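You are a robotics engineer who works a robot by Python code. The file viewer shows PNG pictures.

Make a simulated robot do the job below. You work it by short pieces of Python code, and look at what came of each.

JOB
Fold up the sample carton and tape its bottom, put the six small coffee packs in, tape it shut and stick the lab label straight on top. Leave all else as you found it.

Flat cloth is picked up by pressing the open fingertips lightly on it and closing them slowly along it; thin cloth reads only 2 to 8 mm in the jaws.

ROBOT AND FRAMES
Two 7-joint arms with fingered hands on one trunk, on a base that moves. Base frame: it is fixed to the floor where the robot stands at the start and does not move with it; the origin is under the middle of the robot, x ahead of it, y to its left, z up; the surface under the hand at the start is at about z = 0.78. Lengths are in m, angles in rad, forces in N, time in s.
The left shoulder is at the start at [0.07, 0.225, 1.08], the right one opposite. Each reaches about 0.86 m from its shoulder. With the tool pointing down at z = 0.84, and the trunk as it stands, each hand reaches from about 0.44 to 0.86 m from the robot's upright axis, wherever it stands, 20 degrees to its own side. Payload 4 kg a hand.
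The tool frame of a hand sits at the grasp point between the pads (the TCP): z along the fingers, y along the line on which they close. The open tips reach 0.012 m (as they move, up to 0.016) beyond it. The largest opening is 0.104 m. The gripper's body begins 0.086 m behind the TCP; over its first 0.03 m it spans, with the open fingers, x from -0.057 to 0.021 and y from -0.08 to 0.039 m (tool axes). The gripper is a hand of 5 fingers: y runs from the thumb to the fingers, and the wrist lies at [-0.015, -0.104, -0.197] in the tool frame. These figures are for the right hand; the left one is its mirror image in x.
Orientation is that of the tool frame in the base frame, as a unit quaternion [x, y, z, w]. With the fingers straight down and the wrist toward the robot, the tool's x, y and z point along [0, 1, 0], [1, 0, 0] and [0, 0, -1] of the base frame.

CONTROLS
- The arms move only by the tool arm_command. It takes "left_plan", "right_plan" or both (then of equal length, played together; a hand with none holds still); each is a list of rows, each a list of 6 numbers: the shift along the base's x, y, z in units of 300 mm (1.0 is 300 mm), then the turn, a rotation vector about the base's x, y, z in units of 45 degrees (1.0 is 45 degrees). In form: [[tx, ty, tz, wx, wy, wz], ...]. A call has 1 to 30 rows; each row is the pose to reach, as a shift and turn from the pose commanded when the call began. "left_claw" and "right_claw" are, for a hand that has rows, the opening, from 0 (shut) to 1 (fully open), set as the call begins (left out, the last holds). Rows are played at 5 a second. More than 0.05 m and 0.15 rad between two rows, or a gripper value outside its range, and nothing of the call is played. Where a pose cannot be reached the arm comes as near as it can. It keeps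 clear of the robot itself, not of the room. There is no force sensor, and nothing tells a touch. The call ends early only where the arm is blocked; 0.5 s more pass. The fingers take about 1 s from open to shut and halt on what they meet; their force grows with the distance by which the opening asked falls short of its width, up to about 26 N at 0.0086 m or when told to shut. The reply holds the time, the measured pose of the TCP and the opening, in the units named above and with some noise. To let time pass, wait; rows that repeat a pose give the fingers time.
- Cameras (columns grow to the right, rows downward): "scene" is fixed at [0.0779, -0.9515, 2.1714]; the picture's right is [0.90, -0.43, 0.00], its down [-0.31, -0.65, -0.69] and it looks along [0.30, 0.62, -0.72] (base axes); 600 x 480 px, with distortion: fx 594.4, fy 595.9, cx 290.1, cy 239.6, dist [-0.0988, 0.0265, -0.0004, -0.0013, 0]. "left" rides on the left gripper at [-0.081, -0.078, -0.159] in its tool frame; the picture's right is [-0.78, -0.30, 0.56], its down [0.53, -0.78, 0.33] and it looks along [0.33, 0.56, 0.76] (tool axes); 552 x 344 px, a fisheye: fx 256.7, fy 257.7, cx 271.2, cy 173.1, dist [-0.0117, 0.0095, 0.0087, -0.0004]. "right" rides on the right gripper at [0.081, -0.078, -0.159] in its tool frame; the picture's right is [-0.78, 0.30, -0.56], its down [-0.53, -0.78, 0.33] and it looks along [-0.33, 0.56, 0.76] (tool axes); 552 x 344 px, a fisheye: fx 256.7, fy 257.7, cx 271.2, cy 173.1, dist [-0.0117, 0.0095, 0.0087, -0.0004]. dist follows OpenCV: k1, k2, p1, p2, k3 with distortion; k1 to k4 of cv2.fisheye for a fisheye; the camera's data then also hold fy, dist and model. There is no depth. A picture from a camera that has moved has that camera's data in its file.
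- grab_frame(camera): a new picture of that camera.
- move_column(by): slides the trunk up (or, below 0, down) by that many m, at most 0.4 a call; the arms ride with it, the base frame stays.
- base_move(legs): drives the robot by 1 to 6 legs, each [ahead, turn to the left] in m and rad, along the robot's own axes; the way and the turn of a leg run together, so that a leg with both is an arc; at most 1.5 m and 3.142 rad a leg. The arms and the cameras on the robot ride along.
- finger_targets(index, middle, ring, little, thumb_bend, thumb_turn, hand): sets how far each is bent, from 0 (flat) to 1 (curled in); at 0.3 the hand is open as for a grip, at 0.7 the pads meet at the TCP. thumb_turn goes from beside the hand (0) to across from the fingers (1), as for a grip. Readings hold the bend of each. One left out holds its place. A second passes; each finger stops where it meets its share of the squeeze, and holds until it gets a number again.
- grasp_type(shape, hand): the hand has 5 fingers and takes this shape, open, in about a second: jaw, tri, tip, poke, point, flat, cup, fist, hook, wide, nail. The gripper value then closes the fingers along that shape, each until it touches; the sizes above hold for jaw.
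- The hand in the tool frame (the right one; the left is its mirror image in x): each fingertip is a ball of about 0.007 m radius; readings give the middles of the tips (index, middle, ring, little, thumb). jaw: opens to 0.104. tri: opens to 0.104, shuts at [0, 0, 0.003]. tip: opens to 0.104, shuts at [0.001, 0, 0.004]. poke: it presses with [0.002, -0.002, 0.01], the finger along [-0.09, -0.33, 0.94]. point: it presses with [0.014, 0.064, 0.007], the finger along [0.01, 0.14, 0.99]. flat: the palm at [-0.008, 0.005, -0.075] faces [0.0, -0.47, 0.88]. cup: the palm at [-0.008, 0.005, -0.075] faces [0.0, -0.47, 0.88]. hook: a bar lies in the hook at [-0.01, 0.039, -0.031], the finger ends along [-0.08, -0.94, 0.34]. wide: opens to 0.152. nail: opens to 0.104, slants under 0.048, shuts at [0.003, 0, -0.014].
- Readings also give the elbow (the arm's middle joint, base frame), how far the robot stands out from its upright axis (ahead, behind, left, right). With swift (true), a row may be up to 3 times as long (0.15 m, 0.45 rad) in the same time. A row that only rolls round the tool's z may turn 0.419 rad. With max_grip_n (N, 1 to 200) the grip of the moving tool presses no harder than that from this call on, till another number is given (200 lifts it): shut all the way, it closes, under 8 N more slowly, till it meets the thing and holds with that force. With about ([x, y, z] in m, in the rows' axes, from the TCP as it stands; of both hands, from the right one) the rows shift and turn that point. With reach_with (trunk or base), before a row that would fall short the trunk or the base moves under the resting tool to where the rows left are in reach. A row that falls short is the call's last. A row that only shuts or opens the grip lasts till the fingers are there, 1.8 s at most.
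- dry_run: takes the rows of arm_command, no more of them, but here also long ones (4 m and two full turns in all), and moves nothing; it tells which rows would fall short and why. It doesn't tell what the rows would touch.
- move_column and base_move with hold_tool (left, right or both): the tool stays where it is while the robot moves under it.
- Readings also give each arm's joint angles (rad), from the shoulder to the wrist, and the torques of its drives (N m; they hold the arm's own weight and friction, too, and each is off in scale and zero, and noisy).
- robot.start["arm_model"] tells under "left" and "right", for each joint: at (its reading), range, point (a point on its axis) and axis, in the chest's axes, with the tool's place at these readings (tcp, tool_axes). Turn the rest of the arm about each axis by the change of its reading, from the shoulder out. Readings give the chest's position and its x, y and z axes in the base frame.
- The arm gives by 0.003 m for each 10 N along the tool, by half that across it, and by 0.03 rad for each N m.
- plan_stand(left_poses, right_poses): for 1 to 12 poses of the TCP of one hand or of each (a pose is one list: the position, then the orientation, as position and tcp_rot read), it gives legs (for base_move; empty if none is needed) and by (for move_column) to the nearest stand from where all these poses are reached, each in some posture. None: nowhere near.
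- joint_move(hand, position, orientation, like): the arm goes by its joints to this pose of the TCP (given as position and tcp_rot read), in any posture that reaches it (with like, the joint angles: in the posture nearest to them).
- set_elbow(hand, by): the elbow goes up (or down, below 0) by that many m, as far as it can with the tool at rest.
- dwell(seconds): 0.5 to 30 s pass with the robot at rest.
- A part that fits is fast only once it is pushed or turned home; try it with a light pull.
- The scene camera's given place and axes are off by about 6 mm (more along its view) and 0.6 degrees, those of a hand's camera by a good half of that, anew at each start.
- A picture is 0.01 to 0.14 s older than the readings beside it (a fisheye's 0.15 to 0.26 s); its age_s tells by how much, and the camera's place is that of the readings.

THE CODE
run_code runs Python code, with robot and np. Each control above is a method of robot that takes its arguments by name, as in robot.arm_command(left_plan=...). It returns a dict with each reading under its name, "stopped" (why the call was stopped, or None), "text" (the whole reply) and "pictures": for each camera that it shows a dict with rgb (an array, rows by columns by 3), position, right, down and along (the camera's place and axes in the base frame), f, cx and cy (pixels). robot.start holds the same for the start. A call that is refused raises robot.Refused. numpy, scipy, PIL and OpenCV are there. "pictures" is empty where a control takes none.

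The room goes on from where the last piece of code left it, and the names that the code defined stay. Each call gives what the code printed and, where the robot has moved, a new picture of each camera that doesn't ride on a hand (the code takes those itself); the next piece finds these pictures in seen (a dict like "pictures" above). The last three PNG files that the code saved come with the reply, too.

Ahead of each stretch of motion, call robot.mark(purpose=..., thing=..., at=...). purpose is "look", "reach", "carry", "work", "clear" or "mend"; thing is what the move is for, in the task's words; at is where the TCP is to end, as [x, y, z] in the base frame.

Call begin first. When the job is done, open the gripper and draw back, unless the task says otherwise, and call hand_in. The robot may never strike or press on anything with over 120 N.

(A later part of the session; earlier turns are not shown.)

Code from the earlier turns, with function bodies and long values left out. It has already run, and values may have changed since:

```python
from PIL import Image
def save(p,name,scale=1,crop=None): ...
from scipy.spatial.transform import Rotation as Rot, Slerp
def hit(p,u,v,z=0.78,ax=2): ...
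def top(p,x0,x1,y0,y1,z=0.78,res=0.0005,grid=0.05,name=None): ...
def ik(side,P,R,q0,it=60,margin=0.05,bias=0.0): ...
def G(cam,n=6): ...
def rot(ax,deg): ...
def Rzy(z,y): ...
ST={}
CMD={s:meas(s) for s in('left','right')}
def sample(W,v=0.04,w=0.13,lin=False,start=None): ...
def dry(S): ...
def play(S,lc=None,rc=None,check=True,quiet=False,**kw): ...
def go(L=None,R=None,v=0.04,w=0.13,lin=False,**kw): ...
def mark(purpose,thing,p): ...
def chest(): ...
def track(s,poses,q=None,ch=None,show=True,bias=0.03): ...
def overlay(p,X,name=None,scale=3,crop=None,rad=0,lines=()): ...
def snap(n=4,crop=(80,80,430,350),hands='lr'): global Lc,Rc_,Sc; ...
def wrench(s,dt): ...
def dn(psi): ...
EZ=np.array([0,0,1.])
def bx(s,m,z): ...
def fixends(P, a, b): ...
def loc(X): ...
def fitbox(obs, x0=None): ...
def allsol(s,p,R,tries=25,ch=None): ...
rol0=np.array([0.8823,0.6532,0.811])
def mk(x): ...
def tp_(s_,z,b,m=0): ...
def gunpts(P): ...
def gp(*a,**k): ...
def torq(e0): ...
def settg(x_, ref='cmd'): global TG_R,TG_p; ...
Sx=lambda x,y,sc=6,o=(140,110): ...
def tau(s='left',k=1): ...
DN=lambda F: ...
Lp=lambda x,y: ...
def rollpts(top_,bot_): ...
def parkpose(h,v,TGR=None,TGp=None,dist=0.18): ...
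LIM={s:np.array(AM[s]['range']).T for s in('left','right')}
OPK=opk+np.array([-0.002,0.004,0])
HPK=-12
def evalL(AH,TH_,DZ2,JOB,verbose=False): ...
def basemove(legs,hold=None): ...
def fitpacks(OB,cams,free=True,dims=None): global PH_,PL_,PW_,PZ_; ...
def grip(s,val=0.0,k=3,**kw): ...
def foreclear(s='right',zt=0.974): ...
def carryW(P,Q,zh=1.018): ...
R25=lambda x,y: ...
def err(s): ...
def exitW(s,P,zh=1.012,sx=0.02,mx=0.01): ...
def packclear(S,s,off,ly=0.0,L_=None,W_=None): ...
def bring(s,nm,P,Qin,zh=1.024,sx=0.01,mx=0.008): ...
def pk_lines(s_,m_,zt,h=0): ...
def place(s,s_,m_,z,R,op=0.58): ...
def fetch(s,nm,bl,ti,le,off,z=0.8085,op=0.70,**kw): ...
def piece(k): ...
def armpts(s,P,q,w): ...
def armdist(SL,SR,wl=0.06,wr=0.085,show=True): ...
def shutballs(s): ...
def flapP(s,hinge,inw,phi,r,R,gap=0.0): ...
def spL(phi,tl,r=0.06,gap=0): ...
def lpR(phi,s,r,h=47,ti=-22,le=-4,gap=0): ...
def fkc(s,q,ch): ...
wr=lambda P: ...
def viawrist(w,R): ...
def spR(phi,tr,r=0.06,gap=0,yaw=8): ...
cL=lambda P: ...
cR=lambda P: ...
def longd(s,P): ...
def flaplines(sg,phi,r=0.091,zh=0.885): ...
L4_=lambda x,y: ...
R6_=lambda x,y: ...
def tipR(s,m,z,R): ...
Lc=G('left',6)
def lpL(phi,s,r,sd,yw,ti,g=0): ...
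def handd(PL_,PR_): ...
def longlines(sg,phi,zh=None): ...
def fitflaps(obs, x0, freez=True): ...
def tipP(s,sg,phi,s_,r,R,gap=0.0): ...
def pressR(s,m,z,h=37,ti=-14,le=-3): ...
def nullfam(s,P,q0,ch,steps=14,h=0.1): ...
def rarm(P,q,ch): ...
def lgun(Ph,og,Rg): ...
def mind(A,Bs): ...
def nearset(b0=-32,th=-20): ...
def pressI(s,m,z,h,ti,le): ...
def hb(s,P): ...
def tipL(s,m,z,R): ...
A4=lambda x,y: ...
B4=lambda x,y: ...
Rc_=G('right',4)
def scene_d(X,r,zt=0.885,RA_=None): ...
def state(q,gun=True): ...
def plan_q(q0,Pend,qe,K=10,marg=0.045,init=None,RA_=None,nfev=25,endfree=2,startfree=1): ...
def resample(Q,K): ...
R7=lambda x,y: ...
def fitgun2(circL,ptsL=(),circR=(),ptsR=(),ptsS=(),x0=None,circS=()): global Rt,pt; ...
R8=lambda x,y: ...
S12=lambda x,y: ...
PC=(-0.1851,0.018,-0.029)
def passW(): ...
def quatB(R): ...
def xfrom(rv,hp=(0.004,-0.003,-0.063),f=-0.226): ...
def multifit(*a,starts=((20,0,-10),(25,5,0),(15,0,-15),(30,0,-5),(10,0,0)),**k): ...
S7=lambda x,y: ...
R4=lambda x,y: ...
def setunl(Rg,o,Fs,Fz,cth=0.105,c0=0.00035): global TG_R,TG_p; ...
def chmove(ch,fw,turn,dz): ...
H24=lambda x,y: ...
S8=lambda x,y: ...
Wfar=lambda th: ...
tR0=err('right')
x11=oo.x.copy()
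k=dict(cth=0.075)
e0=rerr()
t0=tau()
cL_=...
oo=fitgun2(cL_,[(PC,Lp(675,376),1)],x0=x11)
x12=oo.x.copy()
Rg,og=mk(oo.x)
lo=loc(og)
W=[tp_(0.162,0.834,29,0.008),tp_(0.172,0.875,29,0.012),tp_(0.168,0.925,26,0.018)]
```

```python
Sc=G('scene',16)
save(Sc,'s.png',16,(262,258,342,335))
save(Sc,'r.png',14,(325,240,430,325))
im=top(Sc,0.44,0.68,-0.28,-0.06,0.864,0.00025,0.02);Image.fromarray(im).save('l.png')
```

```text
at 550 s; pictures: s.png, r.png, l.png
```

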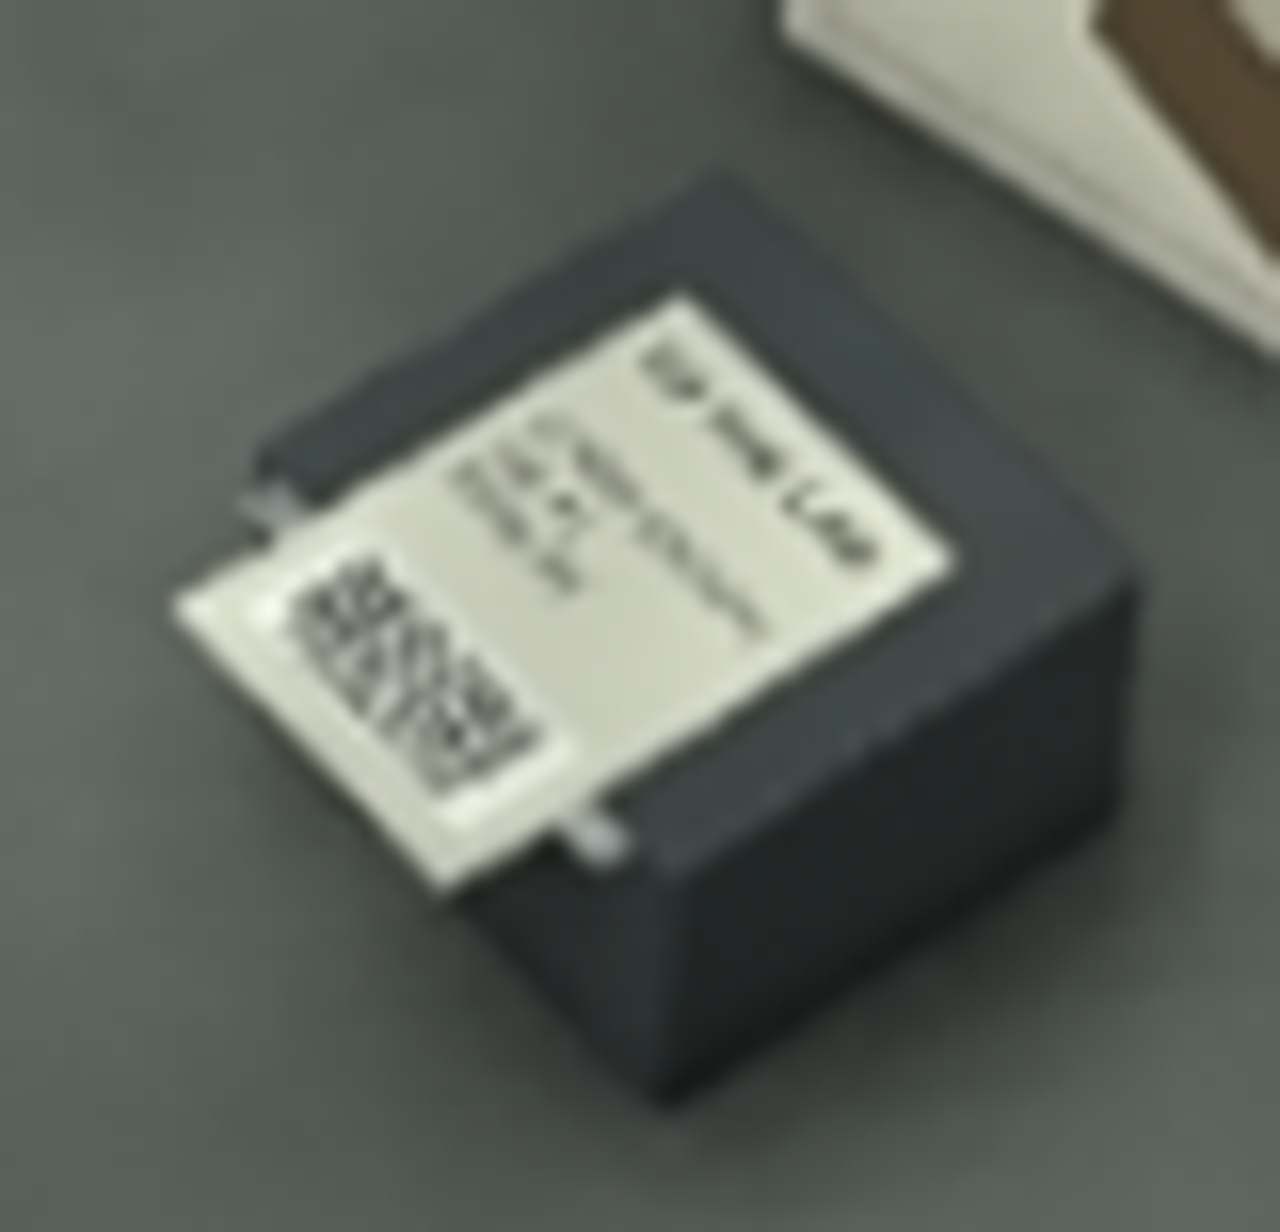

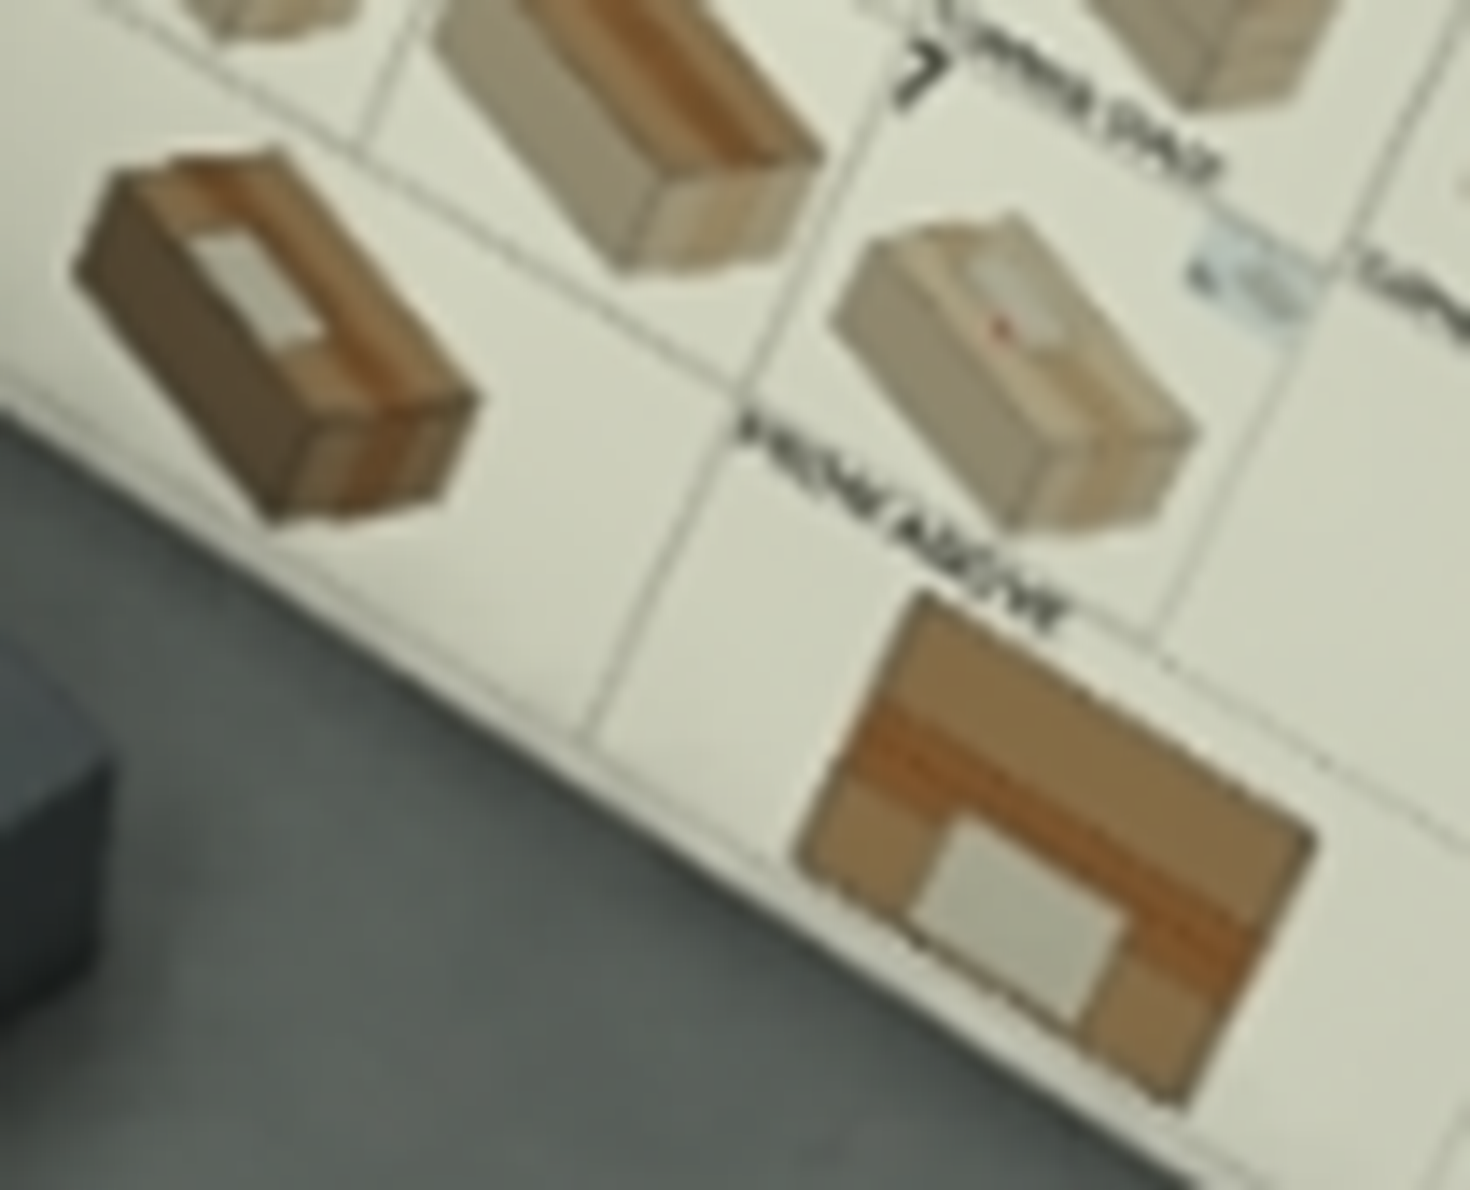

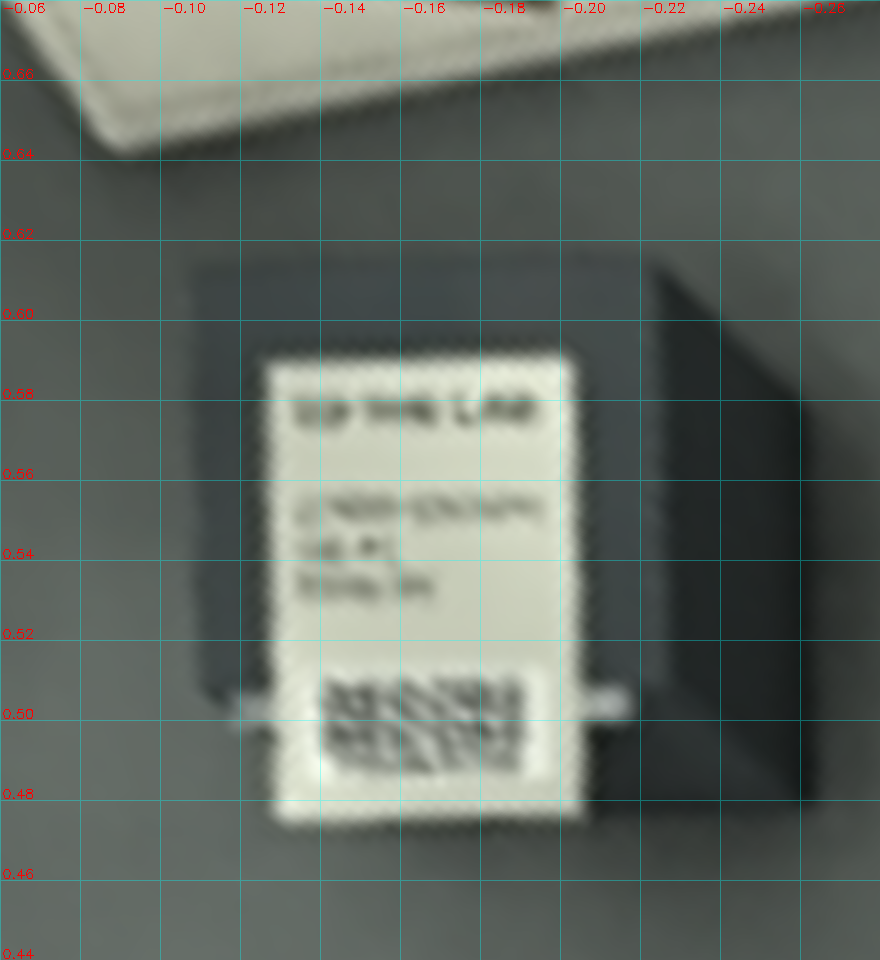

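```python
cL_=rollpts([(495,131),(515,152),(598,143),(688,107),(762,57),(808,5),(543,66),(598,22),(642,2)],[(690,266),(757,248),(815,207),(853,152)])
S8=lambda x,y:Sx(x,y,1300/160,(130,40))
oo=fitgun2(cL_,[(PC,Lp(670,369),1)],ptsS=[((-0.299,0.031,0),S8(630,152),0.6),((0,0,0.026),S8(586,868),0.5),((0,0,-0.026),S8(716,872),0.5)],x0=x12);x13=oo.x.copy();settg(x13,'meas')
xr=fitbox([(Rc_,H24(150,178),(-0.135,0.094,0.885)),(Rc_,H24(638,278),(0.135,0.094,0.885)),(Rc_,H24(97,713),(-0.135,-0.094,0.885)),(Rc_,H24(148,803),(-0.135,-0.094,0.782))]);print(xr)
chn=chest()
def Rlab(h,al,sg=-1):
    z=np.array([np.cos(np.radians(h))*np.cos(np.radians(al)),np.sin(np.radians(h))*np.cos(np.radians(al)),-np.sin(np.radians(al))]);up=EZ-(EZ@z)*z;up/=np.linalg.norm(up);return Rzy(z,sg*up)
print('right now',np.array(ST['right_joint angles']).round(2),LIM['right'])
for sg in (-1,1):
    for nm,p,h,al in [('disp',[0.485,-0.165,0.864],0,0),('disp-20',[0.485,-0.165,0.864],-20,0),('box',bx(-0.047,-0.049,0.922),54,20),('box-20',bx(-0.047,-0.049,0.922),34,20)]:
        R_=Rlab(h,al,sg);print(sg,nm,(np.array(p)+R_@[-0.015,-0.104,-0.197]).round(2))
        for q,el in allsol('right',p,R_,tries=14,ch=chn): print('    ',q.round(2),el.round(2))
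```

```text
[-0.2149  0.0839 -0.0255] [  7.3  10.3 -30.9] rms mm 0.73 roller [0.1808 0.0212 0.9227] lean 22.5 axis [0.006 1.    0.007]
fit [ 0.5407  0.2952 52.9665] res mm [4.  3.2 2.4 1.8]
[ 0.5407  0.2952 52.9665]
right now [ 1.12  0.59 -1.54  1.48  2.34 -0.98 -1.46] [[-1.1519 -0.4014 -2.5656  0.0349 -2.8623 -2.0071 -3.002 ]
 [ 2.9671  2.5656  2.5656  2.5133  2.8623  2.0071  3.002 ]]
-1 disp [ 0.29 -0.15  0.97]
     [-1.1   0.86  0.39  2.06  0.47 -0.16 -2.73] [ 0.02 -0.15  1.13]
     [-0.8   0.39  0.57  2.06 -1.99  0.63 -0.62] [ 0.   -0.03  1.02]
     [-0.22 -0.17  1.07  2.06  0.95 -1.38  2.03] [0.16 0.13 0.92]
-1 disp-20 [ 0.31 -0.08  0.97]
     [-0.89  0.59  0.29  2.19 -0.01 -0.55 -2.35] [ 0.01 -0.09  1.05]
     [-0.67  0.11  0.53  2.19 -2.63  0.7  -0.14] [0.03 0.06 0.97]
     [-0.37 -0.26  0.83  2.19  0.66 -0.99  2.44] [0.12 0.16 0.93]
     [-1.01  0.98  0.14  2.19  2.7   0.65  1.54] [ 0.05 -0.18  1.13]
-1 box [0.45 0.13 1.09]
     [ 1.01  0.89 -1.59  2.36 -2.44  1.    0.56] [ 0.39 -0.17  1.12]
     [ 0.5   0.8  -1.03  2.36 -2.43  1.24  0.25] [ 0.33 -0.15  1.03]
     [-0.06  0.16 -0.34  2.36  0.47 -1.73  2.7 ] [0.21 0.04 0.91]
     [ 0.84  0.88 -1.41  2.36  0.71 -1.08 -2.68] [ 0.37 -0.17  1.09]
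     [ 1.45  0.81 -2.07  2.36  0.61 -0.81 -2.26] [ 0.44 -0.16  1.2 ]
-1 box-20 [0.42 0.17 1.09]
     [ 0.88  0.74 -1.54  2.42 -2.71  1.33  1.  ] [ 0.4  -0.14  1.07]
     [ 1.3   0.68 -1.97  2.42  0.43 -1.18 -1.81] [ 0.46 -0.13  1.16]
     [-0.3  -0.28 -0.31  2.42 -0.06 -1.69  2.58] [0.15 0.19 0.93]
     [ 0.48  0.67 -1.14  2.42  0.38 -1.45 -2.45] [ 0.34 -0.12  1.  ]
1 disp [ 0.29 -0.18  0.76]
     [-0.1   1.03 -1.1   1.2   1.23  1.86 -0.09] [ 0.19 -0.19  1.05]
     [-0.48  0.65 -0.08  1.2   0.55  1.48  0.22] [ 0.1  -0.1   0.99]
     [-0.03 -0.05  1.21  1.2   2.27 -1.63 -2.07] [0.22 0.08 0.91]
     [-0.48  0.68 -0.13  1.2  -2.54 -1.5  -2.95] [ 0.1  -0.11  1.  ]
     [-0.34  0.18  0.63  1.2  -0.27  1.41  0.73] [0.12 0.02 0.93]
1 disp-20 [ 0.29 -0.11  0.76]
     [-0.34 -0.03  0.69  1.36 -0.21  1.23  0.47] [0.12 0.09 0.92]
     [ 0.09 -0.28  1.42  1.36  2.21 -1.51 -2.22] [0.26 0.15 0.92]
     [-0.31  0.9  -0.75  1.36 -1.89 -1.76  2.76] [ 0.15 -0.16  1.03]
     [-0.21  0.96 -0.93  1.36  1.34  1.84 -0.41] [ 0.17 -0.17  1.04]
     [-0.5   0.66 -0.25  1.36  0.91  1.49 -0.24] [ 0.09 -0.1   1.  ]
1 box [0.44 0.05 0.89]
     [ 0.14  0.86 -1.02  1.88  0.44  0.65  0.13] [ 0.24 -0.16  1.01]
     [-0.16  0.65 -0.58  1.88 -0.22  0.61  0.67] [ 0.18 -0.1   0.97]
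     [ 0.09  0.84 -0.96  1.88 -2.78 -0.63 -2.95] [ 0.23 -0.15  1.01]
     [-0.34  0.04  0.01  1.88  1.97 -1.06 -1.78] [0.13 0.08 0.92]
1 box-20 [0.38 0.1  0.89]
     [ 0.23  0.85 -1.33  1.99 -1.96 -0.84  2.4 ] [ 0.26 -0.15  1.01]
     [-0.14  0.72 -0.87  1.99  0.81  0.59 -0.49] [ 0.18 -0.12  0.98]
     [-0.51  0.13 -0.2   1.99 -0.81  0.59  0.87] [0.08 0.06 0.94]
     [-0.54 -0.13 -0.01  1.99  1.98 -0.82 -2.03] [0.07 0.14 0.95]
     [-0.42  0.4  -0.43  1.99 -0.16  0.44  0.33] [ 0.1  -0.03  0.95]
     [ 0.58  0.86 -1.77  1.99  1.38  1.08 -0.83] [ 0.32 -0.16  1.04]
at 550 s; pictures: none, as the robot has not moved
```

```python
bc=np.array([0.5407,0.2952,0]);psi=53.0;d,n=dn(psi)
xp=x13.copy();xp[4]+=np.radians(2);xp[2]+=0.007   # droop when held level
settg(xp,'meas')
def pinchP(o,h,f=-0.215): Rg=rot(EZ,h);return o+Rg@[f,0.031,0],Rzy(-EZ,Rg[:,1])
def limm(s,q): lo,hi=LIM[s];return np.minimum(q-lo,hi-q).min()
for back,dz in [(0.11,0),(0.17,0),(0.17,-0.1),(0.22,-0.1)]:
    ch=chmove(chn,-back,0,dz);print('== back',back,dz)
    for h,v in [(9.6,0.60),(0,0.66)]:
        Ppk,opk=parkpose(h,v);Ps=[(Ppk[0]+0.08*EZ,Ppk[1]),Ppk,pinchP(opk,h),pinchP((opk+rol0)/2,(h+9.6)/2),pinchP(rol0,9.6)]
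        for q0 in ([-0.7,0.1,0.2,2.2,2.34,1.25,-1.82],[0.0,0.9,-0.9,2.2,2.8,1.3,-1.0],[1.0,1.4,-1.9,2.3,-2.6,1.6,-0.4]):
            q=np.array(q0);out=[];E=0
            for P in Ps:
                q,e,a,el=ik('left',ch[1].T@(P[0]-ch[0]),ch[1].T@P[1],q,it=70,bias=0.04);E=max(E,e,a*0.1);out.append(q)
            print(h,v,round(E,3),round(min(limm('left',q) for q in out),2),out[1].round(1),out[2].round(1),out[-1].round(1))
    for q0 in ([-0.1,1.0,-1.1,1.2,1.2,1.8,-0.1],[-0.48,0.65,-0.08,1.2,0.55,1.48,0.22]):
        q=np.array(q0);out=[];E=0
        for P in [(np.array([0.43,-0.165,0.88]),Rlab(0,12,1)),(np.array([0.485,-0.165,0.866]),Rlab(0,12,1)),(np.array([0.46,-0.1,0.95]),Rlab(20,15,1)),(bx(-0.047,-0.049,0.93),Rlab(53,25,1))]:
            q,e,a,el=ik('right',ch[1].T@(P[0]-ch[0]),ch[1].T@P[1],q,it=70,bias=0.04);E=max(E,e,a*0.1);out.append(q)
        print(' R',round(E,3),round(min(limm('right',q) for q in out),2),out[1].round(1),out[-1].round(1),(ch[0]+ch[1]@el).round(2))
```

```text
== back 0.11 0
9.6 0.6 0.0 0.1 [-0.7  0.1 -0.2  2.1  2.2  1.3 -1.4] [-0.4 -0.2 -0.   2.3  2.2  1.9 -1.7] [ 0.7 -0.2  0.6  1.1  2.   1.5 -1.7]
9.6 0.6 0.0 0.1 [-0.7  0.3 -0.3  2.1  2.3  1.4 -1.3] [-0.4 -0.2 -0.   2.3  2.2  1.9 -1.7] [ 0.7 -0.2  0.6  1.1  2.   1.5 -1.7]
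9.6 0.6 0.013 0.1 [ 1.   0.6 -2.5  2.1 -2.7  1.9  0.3] [ 1.2  0.9 -2.1  2.3 -2.2  1.8  0.3] [ 1.3  0.6 -1.9  1.1 -2.   1.5 -0.6]
0 0.66 0.0 0.08 [-0.8  0.3 -0.   2.2  2.4  1.1 -1.4] [-0.4 -0.1  0.2  2.3  2.5  1.8 -1.8] [ 0.7 -0.2  0.6  1.1  2.   1.5 -1.7]
0 0.66 0.0 0.07 [-0.5  1.  -0.7  2.2  2.6  1.5 -0.8] [-0.4 -0.1  0.2  2.3  2.5  1.8 -1.8] [ 0.7 -0.2  0.6  1.1  2.   1.5 -1.7]
0 0.66 0.027 0.05 [ 1.1  0.8 -2.5  2.1 -2.8  1.8  0.1] [ 1.   1.2 -2.   2.3 -2.5  1.8 -0.1] [ 1.3  0.6 -1.8  1.1 -2.   1.6 -0.7]
 R 0.0 0.52 [-0.1  1.  -0.7  1.3  1.1  1.3 -0. ] [ 0.5  0.8 -1.1  1.7  0.4  0.6  0.4] [ 0.2  -0.14  1.03]
 R 0.0 0.57 [-0.3  0.7 -0.1  1.3  0.6  1.1  0.2] [ 0.3  0.7 -0.9  1.7  0.1  0.5  0.6] [ 0.18 -0.13  1.  ]
== back 0.17 0
9.6 0.6 0.0 0.12 [-0.5  0.  -0.1  2.1  2.3  1.3 -1.5] [-0.2 -0.3  0.   2.1  2.2  1.9 -1.7] [ 1.  -0.1  0.7  0.6  1.8  1.4 -1.5]
9.6 0.6 0.0 0.12 [-0.5  0.2 -0.3  2.1  2.3  1.4 -1.4] [-0.2 -0.3  0.   2.1  2.2  1.9 -1.7] [ 1.  -0.1  0.7  0.6  1.8  1.4 -1.5]
9.6 0.6 0.0 0.06 [ 1.1  0.7 -2.4  2.1 -2.7  1.8  0.1] [ 1.2  0.8 -2.   2.1 -2.1  1.8  0.2] [ 1.3  0.4 -1.9  0.6 -1.9  1.5 -0.9]
0 0.66 0.0 0.15 [-0.6  0.2 -0.   2.1  2.5  1.1 -1.6] [-0.2 -0.1  0.2  2.2  2.4  1.8 -1.9] [ 1.  -0.1  0.7  0.6  1.8  1.4 -1.5]
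0 0.66 0.0 0.14 [-0.6  0.5 -0.2  2.1  2.6  1.3 -1.3] [-0.2 -0.1  0.2  2.2  2.4  1.8 -1.9] [ 1.  -0.1  0.7  0.6  1.8  1.4 -1.5]
0 0.66 0.02 0.09 [ 1.2  0.8 -2.5  2.1 -2.8  1.7 -0. ] [ 1.1  1.1 -2.   2.2 -2.4  1.7 -0.1] [ 1.3  0.4 -1.8  0.6 -2.   1.5 -0.9]
 R 0.0 0.67 [ 0.   0.9 -0.7  1.1  1.   1.2  0. ] [ 0.6  0.7 -1.2  1.5  0.4  0.6  0.5] [ 0.19 -0.12  1.03]
 R 0.0 0.82 [-0.1  0.7 -0.2  1.1  0.5  1.   0.2] [ 0.5  0.7 -0.9  1.5  0.1  0.6  0.7] [ 0.17 -0.1   1.  ]
== back 0.17 -0.1
9.6 0.6 0.025 0.06 [-0.5 -0.  -0.2  2.4  2.3  1.5 -1.8] [-0.1 -0.3 -0.   2.4  2.   1.9 -2. ] [ 1.  -0.2  0.7  0.9  1.8  1.6 -1.8]
9.6 0.6 0.026 0.05 [-0.5  0.  -0.2  2.4  2.3  1.6 -1.8] [-0.1 -0.3 -0.   2.4  2.1  2.  -2. ] [ 1.  -0.2  0.7  0.9  1.8  1.6 -1.8]
9.6 0.6 0.029 0.05 [ 1.4  0.7 -2.5  2.4 -2.5  1.9  0.2] [ 1.6  0.9 -2.1  2.3 -1.8  1.8  0.2] [ 1.5  0.5 -2.   0.9 -1.8  1.6 -0.8]
0 0.66 0.046 0.06 [-0.6  0.2  0.1  2.4  2.6  1.4 -1.8] [-0.  -0.3  0.2  2.4  2.2  1.9 -2.3] [ 1.  -0.2  0.7  0.9  1.8  1.6 -1.8]
0 0.66 0.047 0.06 [-0.6  0.4 -0.   2.4  2.7  1.5 -1.6] [-0.  -0.3  0.2  2.4  2.2  1.9 -2.3] [ 1.  -0.2  0.7  0.9  1.8  1.6 -1.8]
0 0.66 0.051 0.08 [ 1.3  1.1 -2.3  2.4 -2.8  1.8 -0.3] [ 1.4  1.2 -1.9  2.4 -2.2  1.9 -0.2] [ 1.5  0.5 -1.8  0.9 -2.   1.7 -0.9]
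 R 0.0 0.64 [ 0.1  1.2 -0.8  1.5  1.3  1.2 -0.2] [ 0.8  0.9 -1.2  1.7  0.6  0.4  0.5] [ 0.19 -0.15  0.98]
 R 0.0 0.6 [-0.3  0.8 -0.   1.5  0.7  0.8  0.1] [ 0.6  0.8 -1.   1.7  0.3  0.4  0.7] [ 0.18 -0.14  0.95]
== back 0.22 -0.1
9.6 0.6 0.022 0.06 [-0.3 -0.1 -0.1  2.3  2.3  1.5 -1.9] [ 0.  -0.3  0.1  2.2  2.   1.9 -2. ] [ 1.3 -0.   0.8  0.2  1.7  1.5 -1.4]
9.6 0.6 0.022 0.06 [-0.3 -0.  -0.1  2.3  2.3  1.6 -1.8] [ 0.  -0.3  0.   2.2  2.   1.9 -2. ] [ 1.3 -0.   0.8  0.2  1.7  1.5 -1.4]
9.6 0.6 0.0 0.05 [ 1.4  0.8 -2.3  2.3 -2.5  1.9  0. ] [ 1.5  0.9 -2.   2.2 -1.8  1.9  0. ] [ 1.4  0.2 -1.9  0.2 -1.9  1.6 -1.2]
0 0.66 0.016 0.06 [-0.4  0.2  0.1  2.3  2.6  1.4 -2. ] [ 0.1 -0.3  0.3  2.3  2.1  1.9 -2.3] [ 1.3 -0.   0.8  0.2  1.7  1.5 -1.4]
0 0.66 0.018 0.06 [-0.4  0.4 -0.   2.3  2.7  1.5 -1.8] [ 0.1 -0.2  0.2  2.3  2.2  1.9 -2.3] [ 1.3 -0.   0.8  0.2  1.7  1.5 -1.4]
0 0.66 0.014 0.06 [ 1.4  1.1 -2.3  2.3 -2.8  1.7 -0.4] [ 1.5  1.1 -2.   2.3 -2.1  1.9 -0.3] [ 1.4  0.2 -1.8  0.2 -1.9  1.6 -1.2]
 R 0.0 0.8 [ 0.2  1.1 -0.8  1.4  1.2  1.  -0.1] [ 0.9  0.8 -1.2  1.6  0.5  0.5  0.6] [ 0.18 -0.13  0.98]
 R 0.0 0.82 [-0.1  0.8 -0.1  1.4  0.7  0.7  0.2] [ 0.8  0.7 -1.1  1.6  0.2  0.4  0.8] [ 0.17 -0.12  0.96]
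at 550 s; pictures: none, as the robot has not moved
```

```python
BK=0.15;ch1=chest();ch2=chmove(ch1,-BK,0,0)
HPK=2;Ppk,opk=parkpose(HPK,0.68);Phov=(Ppk[0]+0.075*EZ,Ppk[1]);print(opk,Ppk[0])
qh,e,a,el=ik('left',ch2[1].T@(Phov[0]-ch2[0]),ch2[1].T@Phov[1],np.array([-0.5,0.3,0,2.1,2.45,1.2,-1.55]),it=70,bias=0.02);print(qh.round(2),e,a,(ch2[0]+ch2[1]@el).round(2))
qa=np.array(ST['left_joint angles'])
RAfar=(np.array([[0.5,-0.3,1.0]]),np.array([0.05]))
for ch in (ch1,ch2):
    chn=ch
    for t in np.linspace(0,1,11):
        q=qa+(qh-qa)*t;P,X,rr,own=state(q);g=gunpts(P);print(round(t,1),'tcp',P[0].round(2),'roller',g['roller'].round(2),'cam',g['cam'].round(2),[round(float(v.min()),3) for v in scene_d(X,rr,RA_=RAfar)[:4]],round(own,3))
chn=ch1
```

```text
[0.554  0.6552 0.811 ] [0.3357 0.6893 0.7418]
[-0.73  0.33  0.07  2.36  2.64  1.31 -1.65] 9.708673802745625e-06 5.439360585411261e-05 [-0.07  0.67  0.99]
0.0 tcp [0.72 0.45 1.14] roller [0.65 0.46 0.92] cam [0.68 0.63 1.1 ] [0.056, 0.126, 0.114, 0.238] 0.111
0.1 tcp [0.73 0.43 1.14] roller [0.63 0.38 0.94] cam [0.65 0.59 1.06] [0.041, 0.144, 0.102, 0.22] 0.124
0.2 tcp [0.74 0.43 1.14] roller [0.63 0.31 0.97] cam [0.63 0.56 1.04] [0.077, 0.175, 0.095, 0.2] 0.133
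0.3 tcp [0.75 0.45 1.12] roller [0.63 0.28 1.02] cam [0.6  0.53 1.03] [0.119, 0.158, 0.096, 0.179] 0.139
0.4 tcp [0.76 0.47 1.1 ] roller [0.66 0.27 1.06] cam [0.58 0.51 1.02] [0.127, 0.152, 0.108, 0.158] 0.141
0.5 tcp [0.75 0.51 1.06] roller [0.69 0.29 1.09] cam [0.56 0.49 1.02] [0.118, 0.154, 0.13, 0.138] 0.141
0.6 tcp [0.74 0.55 1.01] roller [0.73 0.33 1.09] cam [0.55 0.49 1.02] [0.116, 0.156, 0.155, 0.121] 0.137
0.7 tcp [0.7  0.59 0.96] roller [0.76 0.39 1.07] cam [0.54 0.5  1.01] [0.115, 0.158, 0.177, 0.102] 0.129
0.8 tcp [0.65 0.63 0.9 ] roller [0.78 0.47 1.02] cam [0.53 0.51 1.  ] [0.114, 0.103, 0.17, 0.085] 0.119
0.9 tcp [0.57 0.66 0.85] roller [0.76 0.56 0.96] cam [0.51 0.53 0.99] [0.117, 0.058, 0.139, 0.072] 0.107
1.0 tcp [0.49 0.68 0.82] roller [0.7  0.64 0.89] cam [0.48 0.56 0.97] [0.129, 0.031, 0.107, 0.057] 0.091
0.0 tcp [0.58 0.46 1.14] roller [0.5  0.47 0.92] cam [0.53 0.65 1.1 ] [0.034, 0.126, 0.13, 0.238] 0.111
0.1 tcp [0.58 0.45 1.14] roller [0.48 0.39 0.94] cam [0.5  0.61 1.06] [0.043, 0.144, 0.131, 0.22] 0.124
0.2 tcp [0.59 0.45 1.14] roller [0.48 0.33 0.97] cam [0.48 0.57 1.04] [0.077, 0.18, 0.141, 0.2] 0.133
0.3 tcp [0.6  0.46 1.12] roller [0.48 0.29 1.02] cam [0.45 0.54 1.03] [0.118, 0.212, 0.15, 0.179] 0.139
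0.4 tcp [0.61 0.49 1.1 ] roller [0.51 0.28 1.06] cam [0.43 0.52 1.02] [0.156, 0.204, 0.17, 0.158] 0.141
0.5 tcp [0.6  0.52 1.06] roller [0.54 0.3  1.09] cam [0.42 0.51 1.02] [0.157, 0.2, 0.185, 0.138] 0.141
0.6 tcp [0.59 0.56 1.01] roller [0.58 0.34 1.09] cam [0.4  0.5  1.02] [0.137, 0.194, 0.207, 0.121] 0.137
0.7 tcp [0.55 0.6  0.96] roller [0.61 0.41 1.07] cam [0.39 0.51 1.01] [0.12, 0.158, 0.203, 0.102] 0.129
0.8 tcp [0.5  0.64 0.9 ] roller [0.63 0.49 1.02] cam [0.38 0.52 1.  ] [0.109, 0.103, 0.157, 0.085] 0.119
0.9 tcp [0.43 0.67 0.85] roller [0.61 0.57 0.96] cam [0.36 0.55 0.99] [0.125, 0.058, 0.126, 0.072] 0.107
1.0 tcp [0.34 0.69 0.82] roller [0.55 0.66 0.89] cam [0.33 0.57 0.97] [0.185, 0.057, 0.094, 0.057] 0.091
at 550 s; pictures: none, as the robot has not moved
```

```python
pR,RR=CMD['right'];pL,RL0=CMD['left']
fw=BK*np.array([np.cos(np.radians(-5)),np.sin(np.radians(-5)),0])
PHR=(np.array([0.425,-0.165,0.985])+fw,Rlab(0,28,1))
Rm=Slerp([0,1],Rot.from_matrix([RR,PHR[1]]))([0.04,0.45]).as_matrix()
WR=[(pR+[0,-0.008,0.05],Rm[0]),(np.array([0.575,0.07,1.0]),Rm[1]),PHR]
SR=sample({'right':WR},[0.025,0.045,0.045],0.13)['right'];N=len(SR)
PL1=(pL+0.075*n+0.005*d+0.01*EZ,RL0)
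SL=[(pL+(PL1[0]-pL)*min(1,(i+1)/6),RL0) for i in range(N)]
S={'left':SL,'right':SR};print(N,dry(S)[:200]);r=track('right',SR)
def cardd(X):
    a=np.array([0.69,-0.037,0.782]);b=np.array([0.83,-0.005,1.045]);e=np.array([0.2,-0.98,0]);P=np.array([a+(b-a)*t+e*w for t in np.linspace(0,1,12) for w in np.linspace(0,0.42,15)]);return np.linalg.norm(X[:,None]-P[None],axis=2).min(1)
def dispd(X): return np.linalg.norm(np.maximum(np.maximum(np.array([0.5,-0.228,0.7])-X,X-np.array([0.617,-0.107,0.865])),0),axis=1)
out=[]
for P,rr_ in zip(SR,r):
    X,ra,el=rarm(P,rr_[0],ch1);b_=scene_d(X,ra,RA_=RAfar);out.append([b_[0].min(),b_[1].min(),(cardd(X)-ra).min(),(dispd(X)-ra).min()])
print(np.array(out).round(3)[[0,1,2,3,5,8,11,-1]],np.array(out)[3:].min(0))
```

```text
17 every row is in reach
left fingertips at the last pose, as now bent (base frame): [[0.528, 0.66, 1.156], [0.529, 0.659, 1.169], [0.528, 0.66, 1.184], [0.527, 0.66, 1.194], [0.57, 0.637, 1.157]]
right 
right 0 [ 1.08  0.61 -1.44  1.5   2.27 -1.01 -1.38] 0.0 0.0 [ 0.45 -0.11  1.11]
right 2 [ 0.99  0.74 -1.26  1.69  2.16 -0.93 -1.23] 0.0 0.0 [ 0.42 -0.14  1.1 ]
right 5 [ 0.63  1.13 -0.91  2.02  2.21 -0.66 -1.25] 0.0 0.0 [ 0.29 -0.21  1.12]
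right 7 [ 0.06  1.36 -0.44  2.11  2.61 -0.49 -1.65] 0.0 0.0 [ 0.21 -0.24  1.16]
right 9 [-0.55  1.11  0.25  2.11  2.46 -0.53 -1.59] 0.0 0.0 [ 0.14 -0.21  1.11]
right 11 [-0.58  0.78  0.45  2.08  2.23 -0.62 -1.46] 0.0 0.0 [ 0.09 -0.14  1.04]
right 14 [-0.46  0.4   0.65  2.    2.03 -0.69 -1.39] 0.0 0.0 [ 0.09 -0.04  0.96]
right 16 [-0.35  0.23  0.75  1.93  1.94 -0.67 -1.4 ] 0.0 0.0 [0.12 0.01 0.93]
 worst 0.0 0.0
[[0.018 0.121 0.141 0.191]
 [0.039 0.142 0.148 0.192]
 [0.055 0.158 0.162 0.19 ]
 [0.069 0.172 0.183 0.192]
 [0.096 0.196 0.211 0.203]
 [0.135 0.208 0.184 0.161]
 [0.196 0.206 0.188 0.128]
 [0.271 0.169 0.215 0.094]] [0.069  0.169  0.1815 0.0938]
at 550 s; pictures: scene
```

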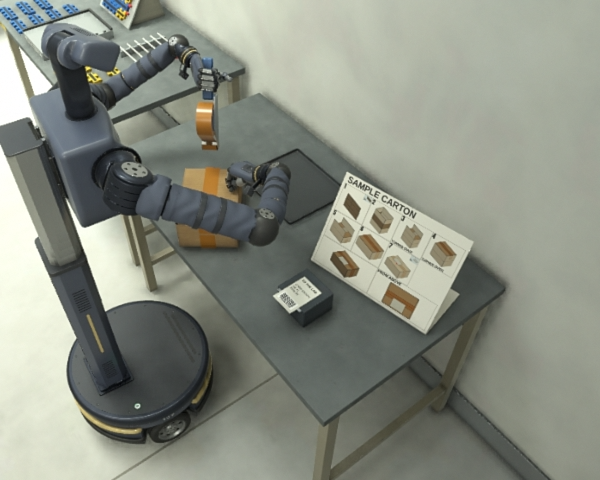

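```python
LP=[(np.array([0.425,-0.165,0.985]),Rlab(0,28,1)),(np.array([0.43,-0.165,0.88]),Rlab(0,12,1)),(np.array([0.485,-0.165,0.866]),Rlab(0,12,1)),(np.array([0.46,-0.1,0.96]),Rlab(20,20,1)),(bx(-0.047,-0.049,0.93),Rlab(53,25,1))]
for q0 in ([-0.35,0.23,0.75,1.93,1.94,-0.67,-1.4],[-0.3,0.9,-0.3,1.9,1.0,0.6,0.0]):
    q=np.array(q0)
    for P in LP:
        q,e,a,el=ik('right',ch2[1].T@(P[0]-ch2[0]),ch2[1].T@P[1],q,it=70,bias=0.04);print(q.round(2),round(e,3),(ch2[0]+ch2[1]@el).round(2))
    print()
qr=np.array(ST['right_joint angles'])
qe_,e,a,el=ik('right',ch1[1].T@(PHR[0]-ch1[0]),ch1[1].T@PHR[1],np.array([-0.3,0.9,-0.3,1.9,1.0,0.6,0.0]),it=70,bias=0.02);print(qe_.round(2))
for t in np.linspace(0,1,11):
    q=qr+(qe_-qr)*t;P=fkc('right',q,ch1);X,ra,el=rarm(P,q,ch1);b_=scene_d(X,ra,RA_=RAfar);print(round(t,1),P[0].round(2),'z',P[1][:,2].round(2),'y',P[1][:,1].round(2),np.round([b_[0].min(),b_[1].min(),(cardd(X)-ra).min(),(dispd(X)-ra).min()],3))
```

```text
[-0.27  0.15  0.82  1.93  1.83 -0.78 -1.35] 0.0 [-0.01  0.04  0.92]
[ 0.03 -0.03  1.06  1.36  2.07 -1.29 -1.97] 0.0 [0.09 0.09 0.91]
[ 0.16  0.    1.04  1.19  2.01 -1.28 -2.06] 0.0 [0.13 0.08 0.91]
[-0.01  0.06  0.87  1.66  1.89 -1.27 -1.52] 0.0 [0.08 0.06 0.91]
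[ 0.1   0.03  0.05  1.56  1.78 -1.06 -1.59] 0.0 [0.12 0.08 0.91]

[-0.83  0.88  0.41  1.93  0.8   0.45  0.13] 0.0 [-0.09 -0.15  1.09]
[-0.4   0.73 -0.05  1.36  0.57  1.04  0.2 ] 0.0 [-0.03 -0.11  1.  ]
[-0.18  0.69 -0.15  1.19  0.52  1.02  0.23] 0.0 [ 0.03 -0.11  0.98]
[-0.48  1.05 -0.05  1.66  0.58  0.83  0.39] 0.0 [-0.01 -0.18  1.08]
[ 0.43  0.7  -0.93  1.56  0.1   0.55  0.67] 0.0 [ 0.17 -0.11  1.  ]

[-0.87  0.94  0.39  1.93  0.94  0.51  0.02]
0.0 [0.6  0.27 0.89] z [-0.17  0.38 -0.91] y [-0.21  0.89  0.41] [0.    0.103 0.144 0.191]
0.1 [0.62 0.28 0.88] z [-0.1   0.46 -0.88] y [0.03 0.89 0.46] [-0.007  0.087  0.144  0.153]
0.2 [0.64 0.27 0.86] z [-0.01  0.52 -0.85] y [0.27 0.82 0.5 ] [-0.006  0.072  0.143  0.123]
0.3 [0.66 0.23 0.85] z [ 0.11  0.55 -0.83] y [0.5  0.69 0.52] [0.026 0.057 0.144 0.101]
0.4 [0.67 0.18 0.84] z [ 0.24  0.53 -0.81] y [0.68 0.51 0.53] [0.052 0.044 0.119 0.084]
0.5 [0.68 0.11 0.83] z [ 0.38  0.46 -0.8 ] y [0.78 0.3  0.55] [0.063 0.037 0.077 0.062]
0.6 [0.67 0.03 0.83] z [ 0.52  0.36 -0.78] y [0.8  0.11 0.59] [0.094 0.04  0.031 0.037]
0.7 [ 0.65 -0.05  0.85] z [ 0.64  0.23 -0.74] y [ 0.76 -0.02  0.65] [0.137 0.057 0.059 0.011]
0.8 [ 0.63 -0.11  0.88] z [ 0.73  0.11 -0.67] y [ 0.68 -0.09  0.73] [0.183 0.09  0.111 0.007]
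0.9 [ 0.6  -0.16  0.93] z [ 0.82  0.02 -0.58] y [ 0.58 -0.08  0.81] [0.229 0.132 0.164 0.049]
1.0 [ 0.57 -0.18  0.98] z [ 0.88 -0.   -0.47] y [0.47 0.   0.88] [0.271 0.171 0.215 0.094]
at 550 s; pictures: none, as the robot has not moved
```

```python
ts=np.linspace(0,1,13);PR=fixends([fkc('right',qr+(qe_-qr)*t,ch1) for t in ts],CMD['right'],PHR)
zt_=np.interp(ts,[0,0.083,0.25,0.5,1],[pR[2],0.935,0.975,0.99,0.985]);PR=[(np.r_[p[0]-0.05*np.sin(np.pi*t),p[1]-0.04*np.sin(np.pi*t),z],R) for (p,R),z,t in zip(PR,zt_,ts)]
SR=sample({'right':PR[1:]},[0.025]+[0.045]*11,0.13)['right'];N=len(SR)
SL=[(pL+(PL1[0]-pL)*min(1,(i+1)/6),RL0) for i in range(N)]
S={'left':SL,'right':SR};r=track('right',SR,bias=0.0)
out=[]
for P,rr_ in zip(SR,r):
    X,ra,el=rarm(P,rr_[0],ch1);b_=scene_d(X,ra,RA_=RAfar);out.append([b_[0].min(),b_[1].min(),(cardd(X)-ra).min(),(dispd(X)-ra).min()])
out=np.array(out);print(N,out[:3].round(3),out[3:].min(0))
assert out[3:].min()>0.04
mark('reach','lab label',[0.485,-0.165,0.866])
play(S)
snap(n=6,crop=(130,40,380,340))
overlay(Lc,[], 'l.png',2.2);overlay(Rc_,[], 'r.png',2.2);
```

```text
right 0 [ 1.13  0.64 -1.53  1.54  2.36 -0.92 -1.38] 0.0 0.0 [ 0.45 -0.12  1.12]
right 3 [ 1.14  0.84 -1.52  1.8   2.35 -0.6  -1.15] 0.0 0.0 [ 0.41 -0.17  1.14]
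right 5 [ 1.16  0.99 -1.55  1.94  2.33 -0.38 -1.  ] 0.0 0.0 [ 0.38 -0.2   1.16]
right 8 [ 1.17  1.22 -1.63  2.08  2.32 -0.09 -0.87] 0.0 0.0 [ 0.31 -0.23  1.19]
right 10 [ 1.14  1.38 -1.63  2.14  2.34  0.07 -0.83] 0.0 0.0 [ 0.26 -0.24  1.2 ]
right 13 [ 0.93  1.6  -1.55  2.16  2.03  0.36 -0.49] 0.0 0.0 [ 0.2  -0.24  1.23]
right 15 [ 0.88  1.7  -1.64  2.12  1.86  0.64 -0.35] 0.0 0.0 [ 0.17 -0.24  1.25]
right 18 [ 0.8   1.66 -1.8   1.93  1.58  1.15 -0.25] 0.0 0.0 [ 0.18 -0.24  1.24]
 worst 0.0 0.0
19 [[0.018 0.121 0.145 0.196]
 [0.039 0.142 0.157 0.204]
 [0.051 0.154 0.169 0.207]] [0.0608 0.1636 0.1289 0.0938]
left p [0.6674 0.4989 1.1506] err mm [-5.3 -1.6  1.9] rot [0.2 0.5 0.6] w 0.0336 q [ 0.3   0.96  0.05  1.93  2.22 -1.3  -2.5 ] elb [0.36 0.8  1.06]
right p [ 0.566  -0.1719  0.9913] err mm [-8.4  6.2  6.3] rot [-0.6 -0.  -0.1] w 0.0 q [ 1.15  1.7  -2.13  1.97  1.55  1.11 -0.28] elb [ 0.16 -0.24  1.24]
at 555 s; pictures: scene, s.png, l.png, r.png
```

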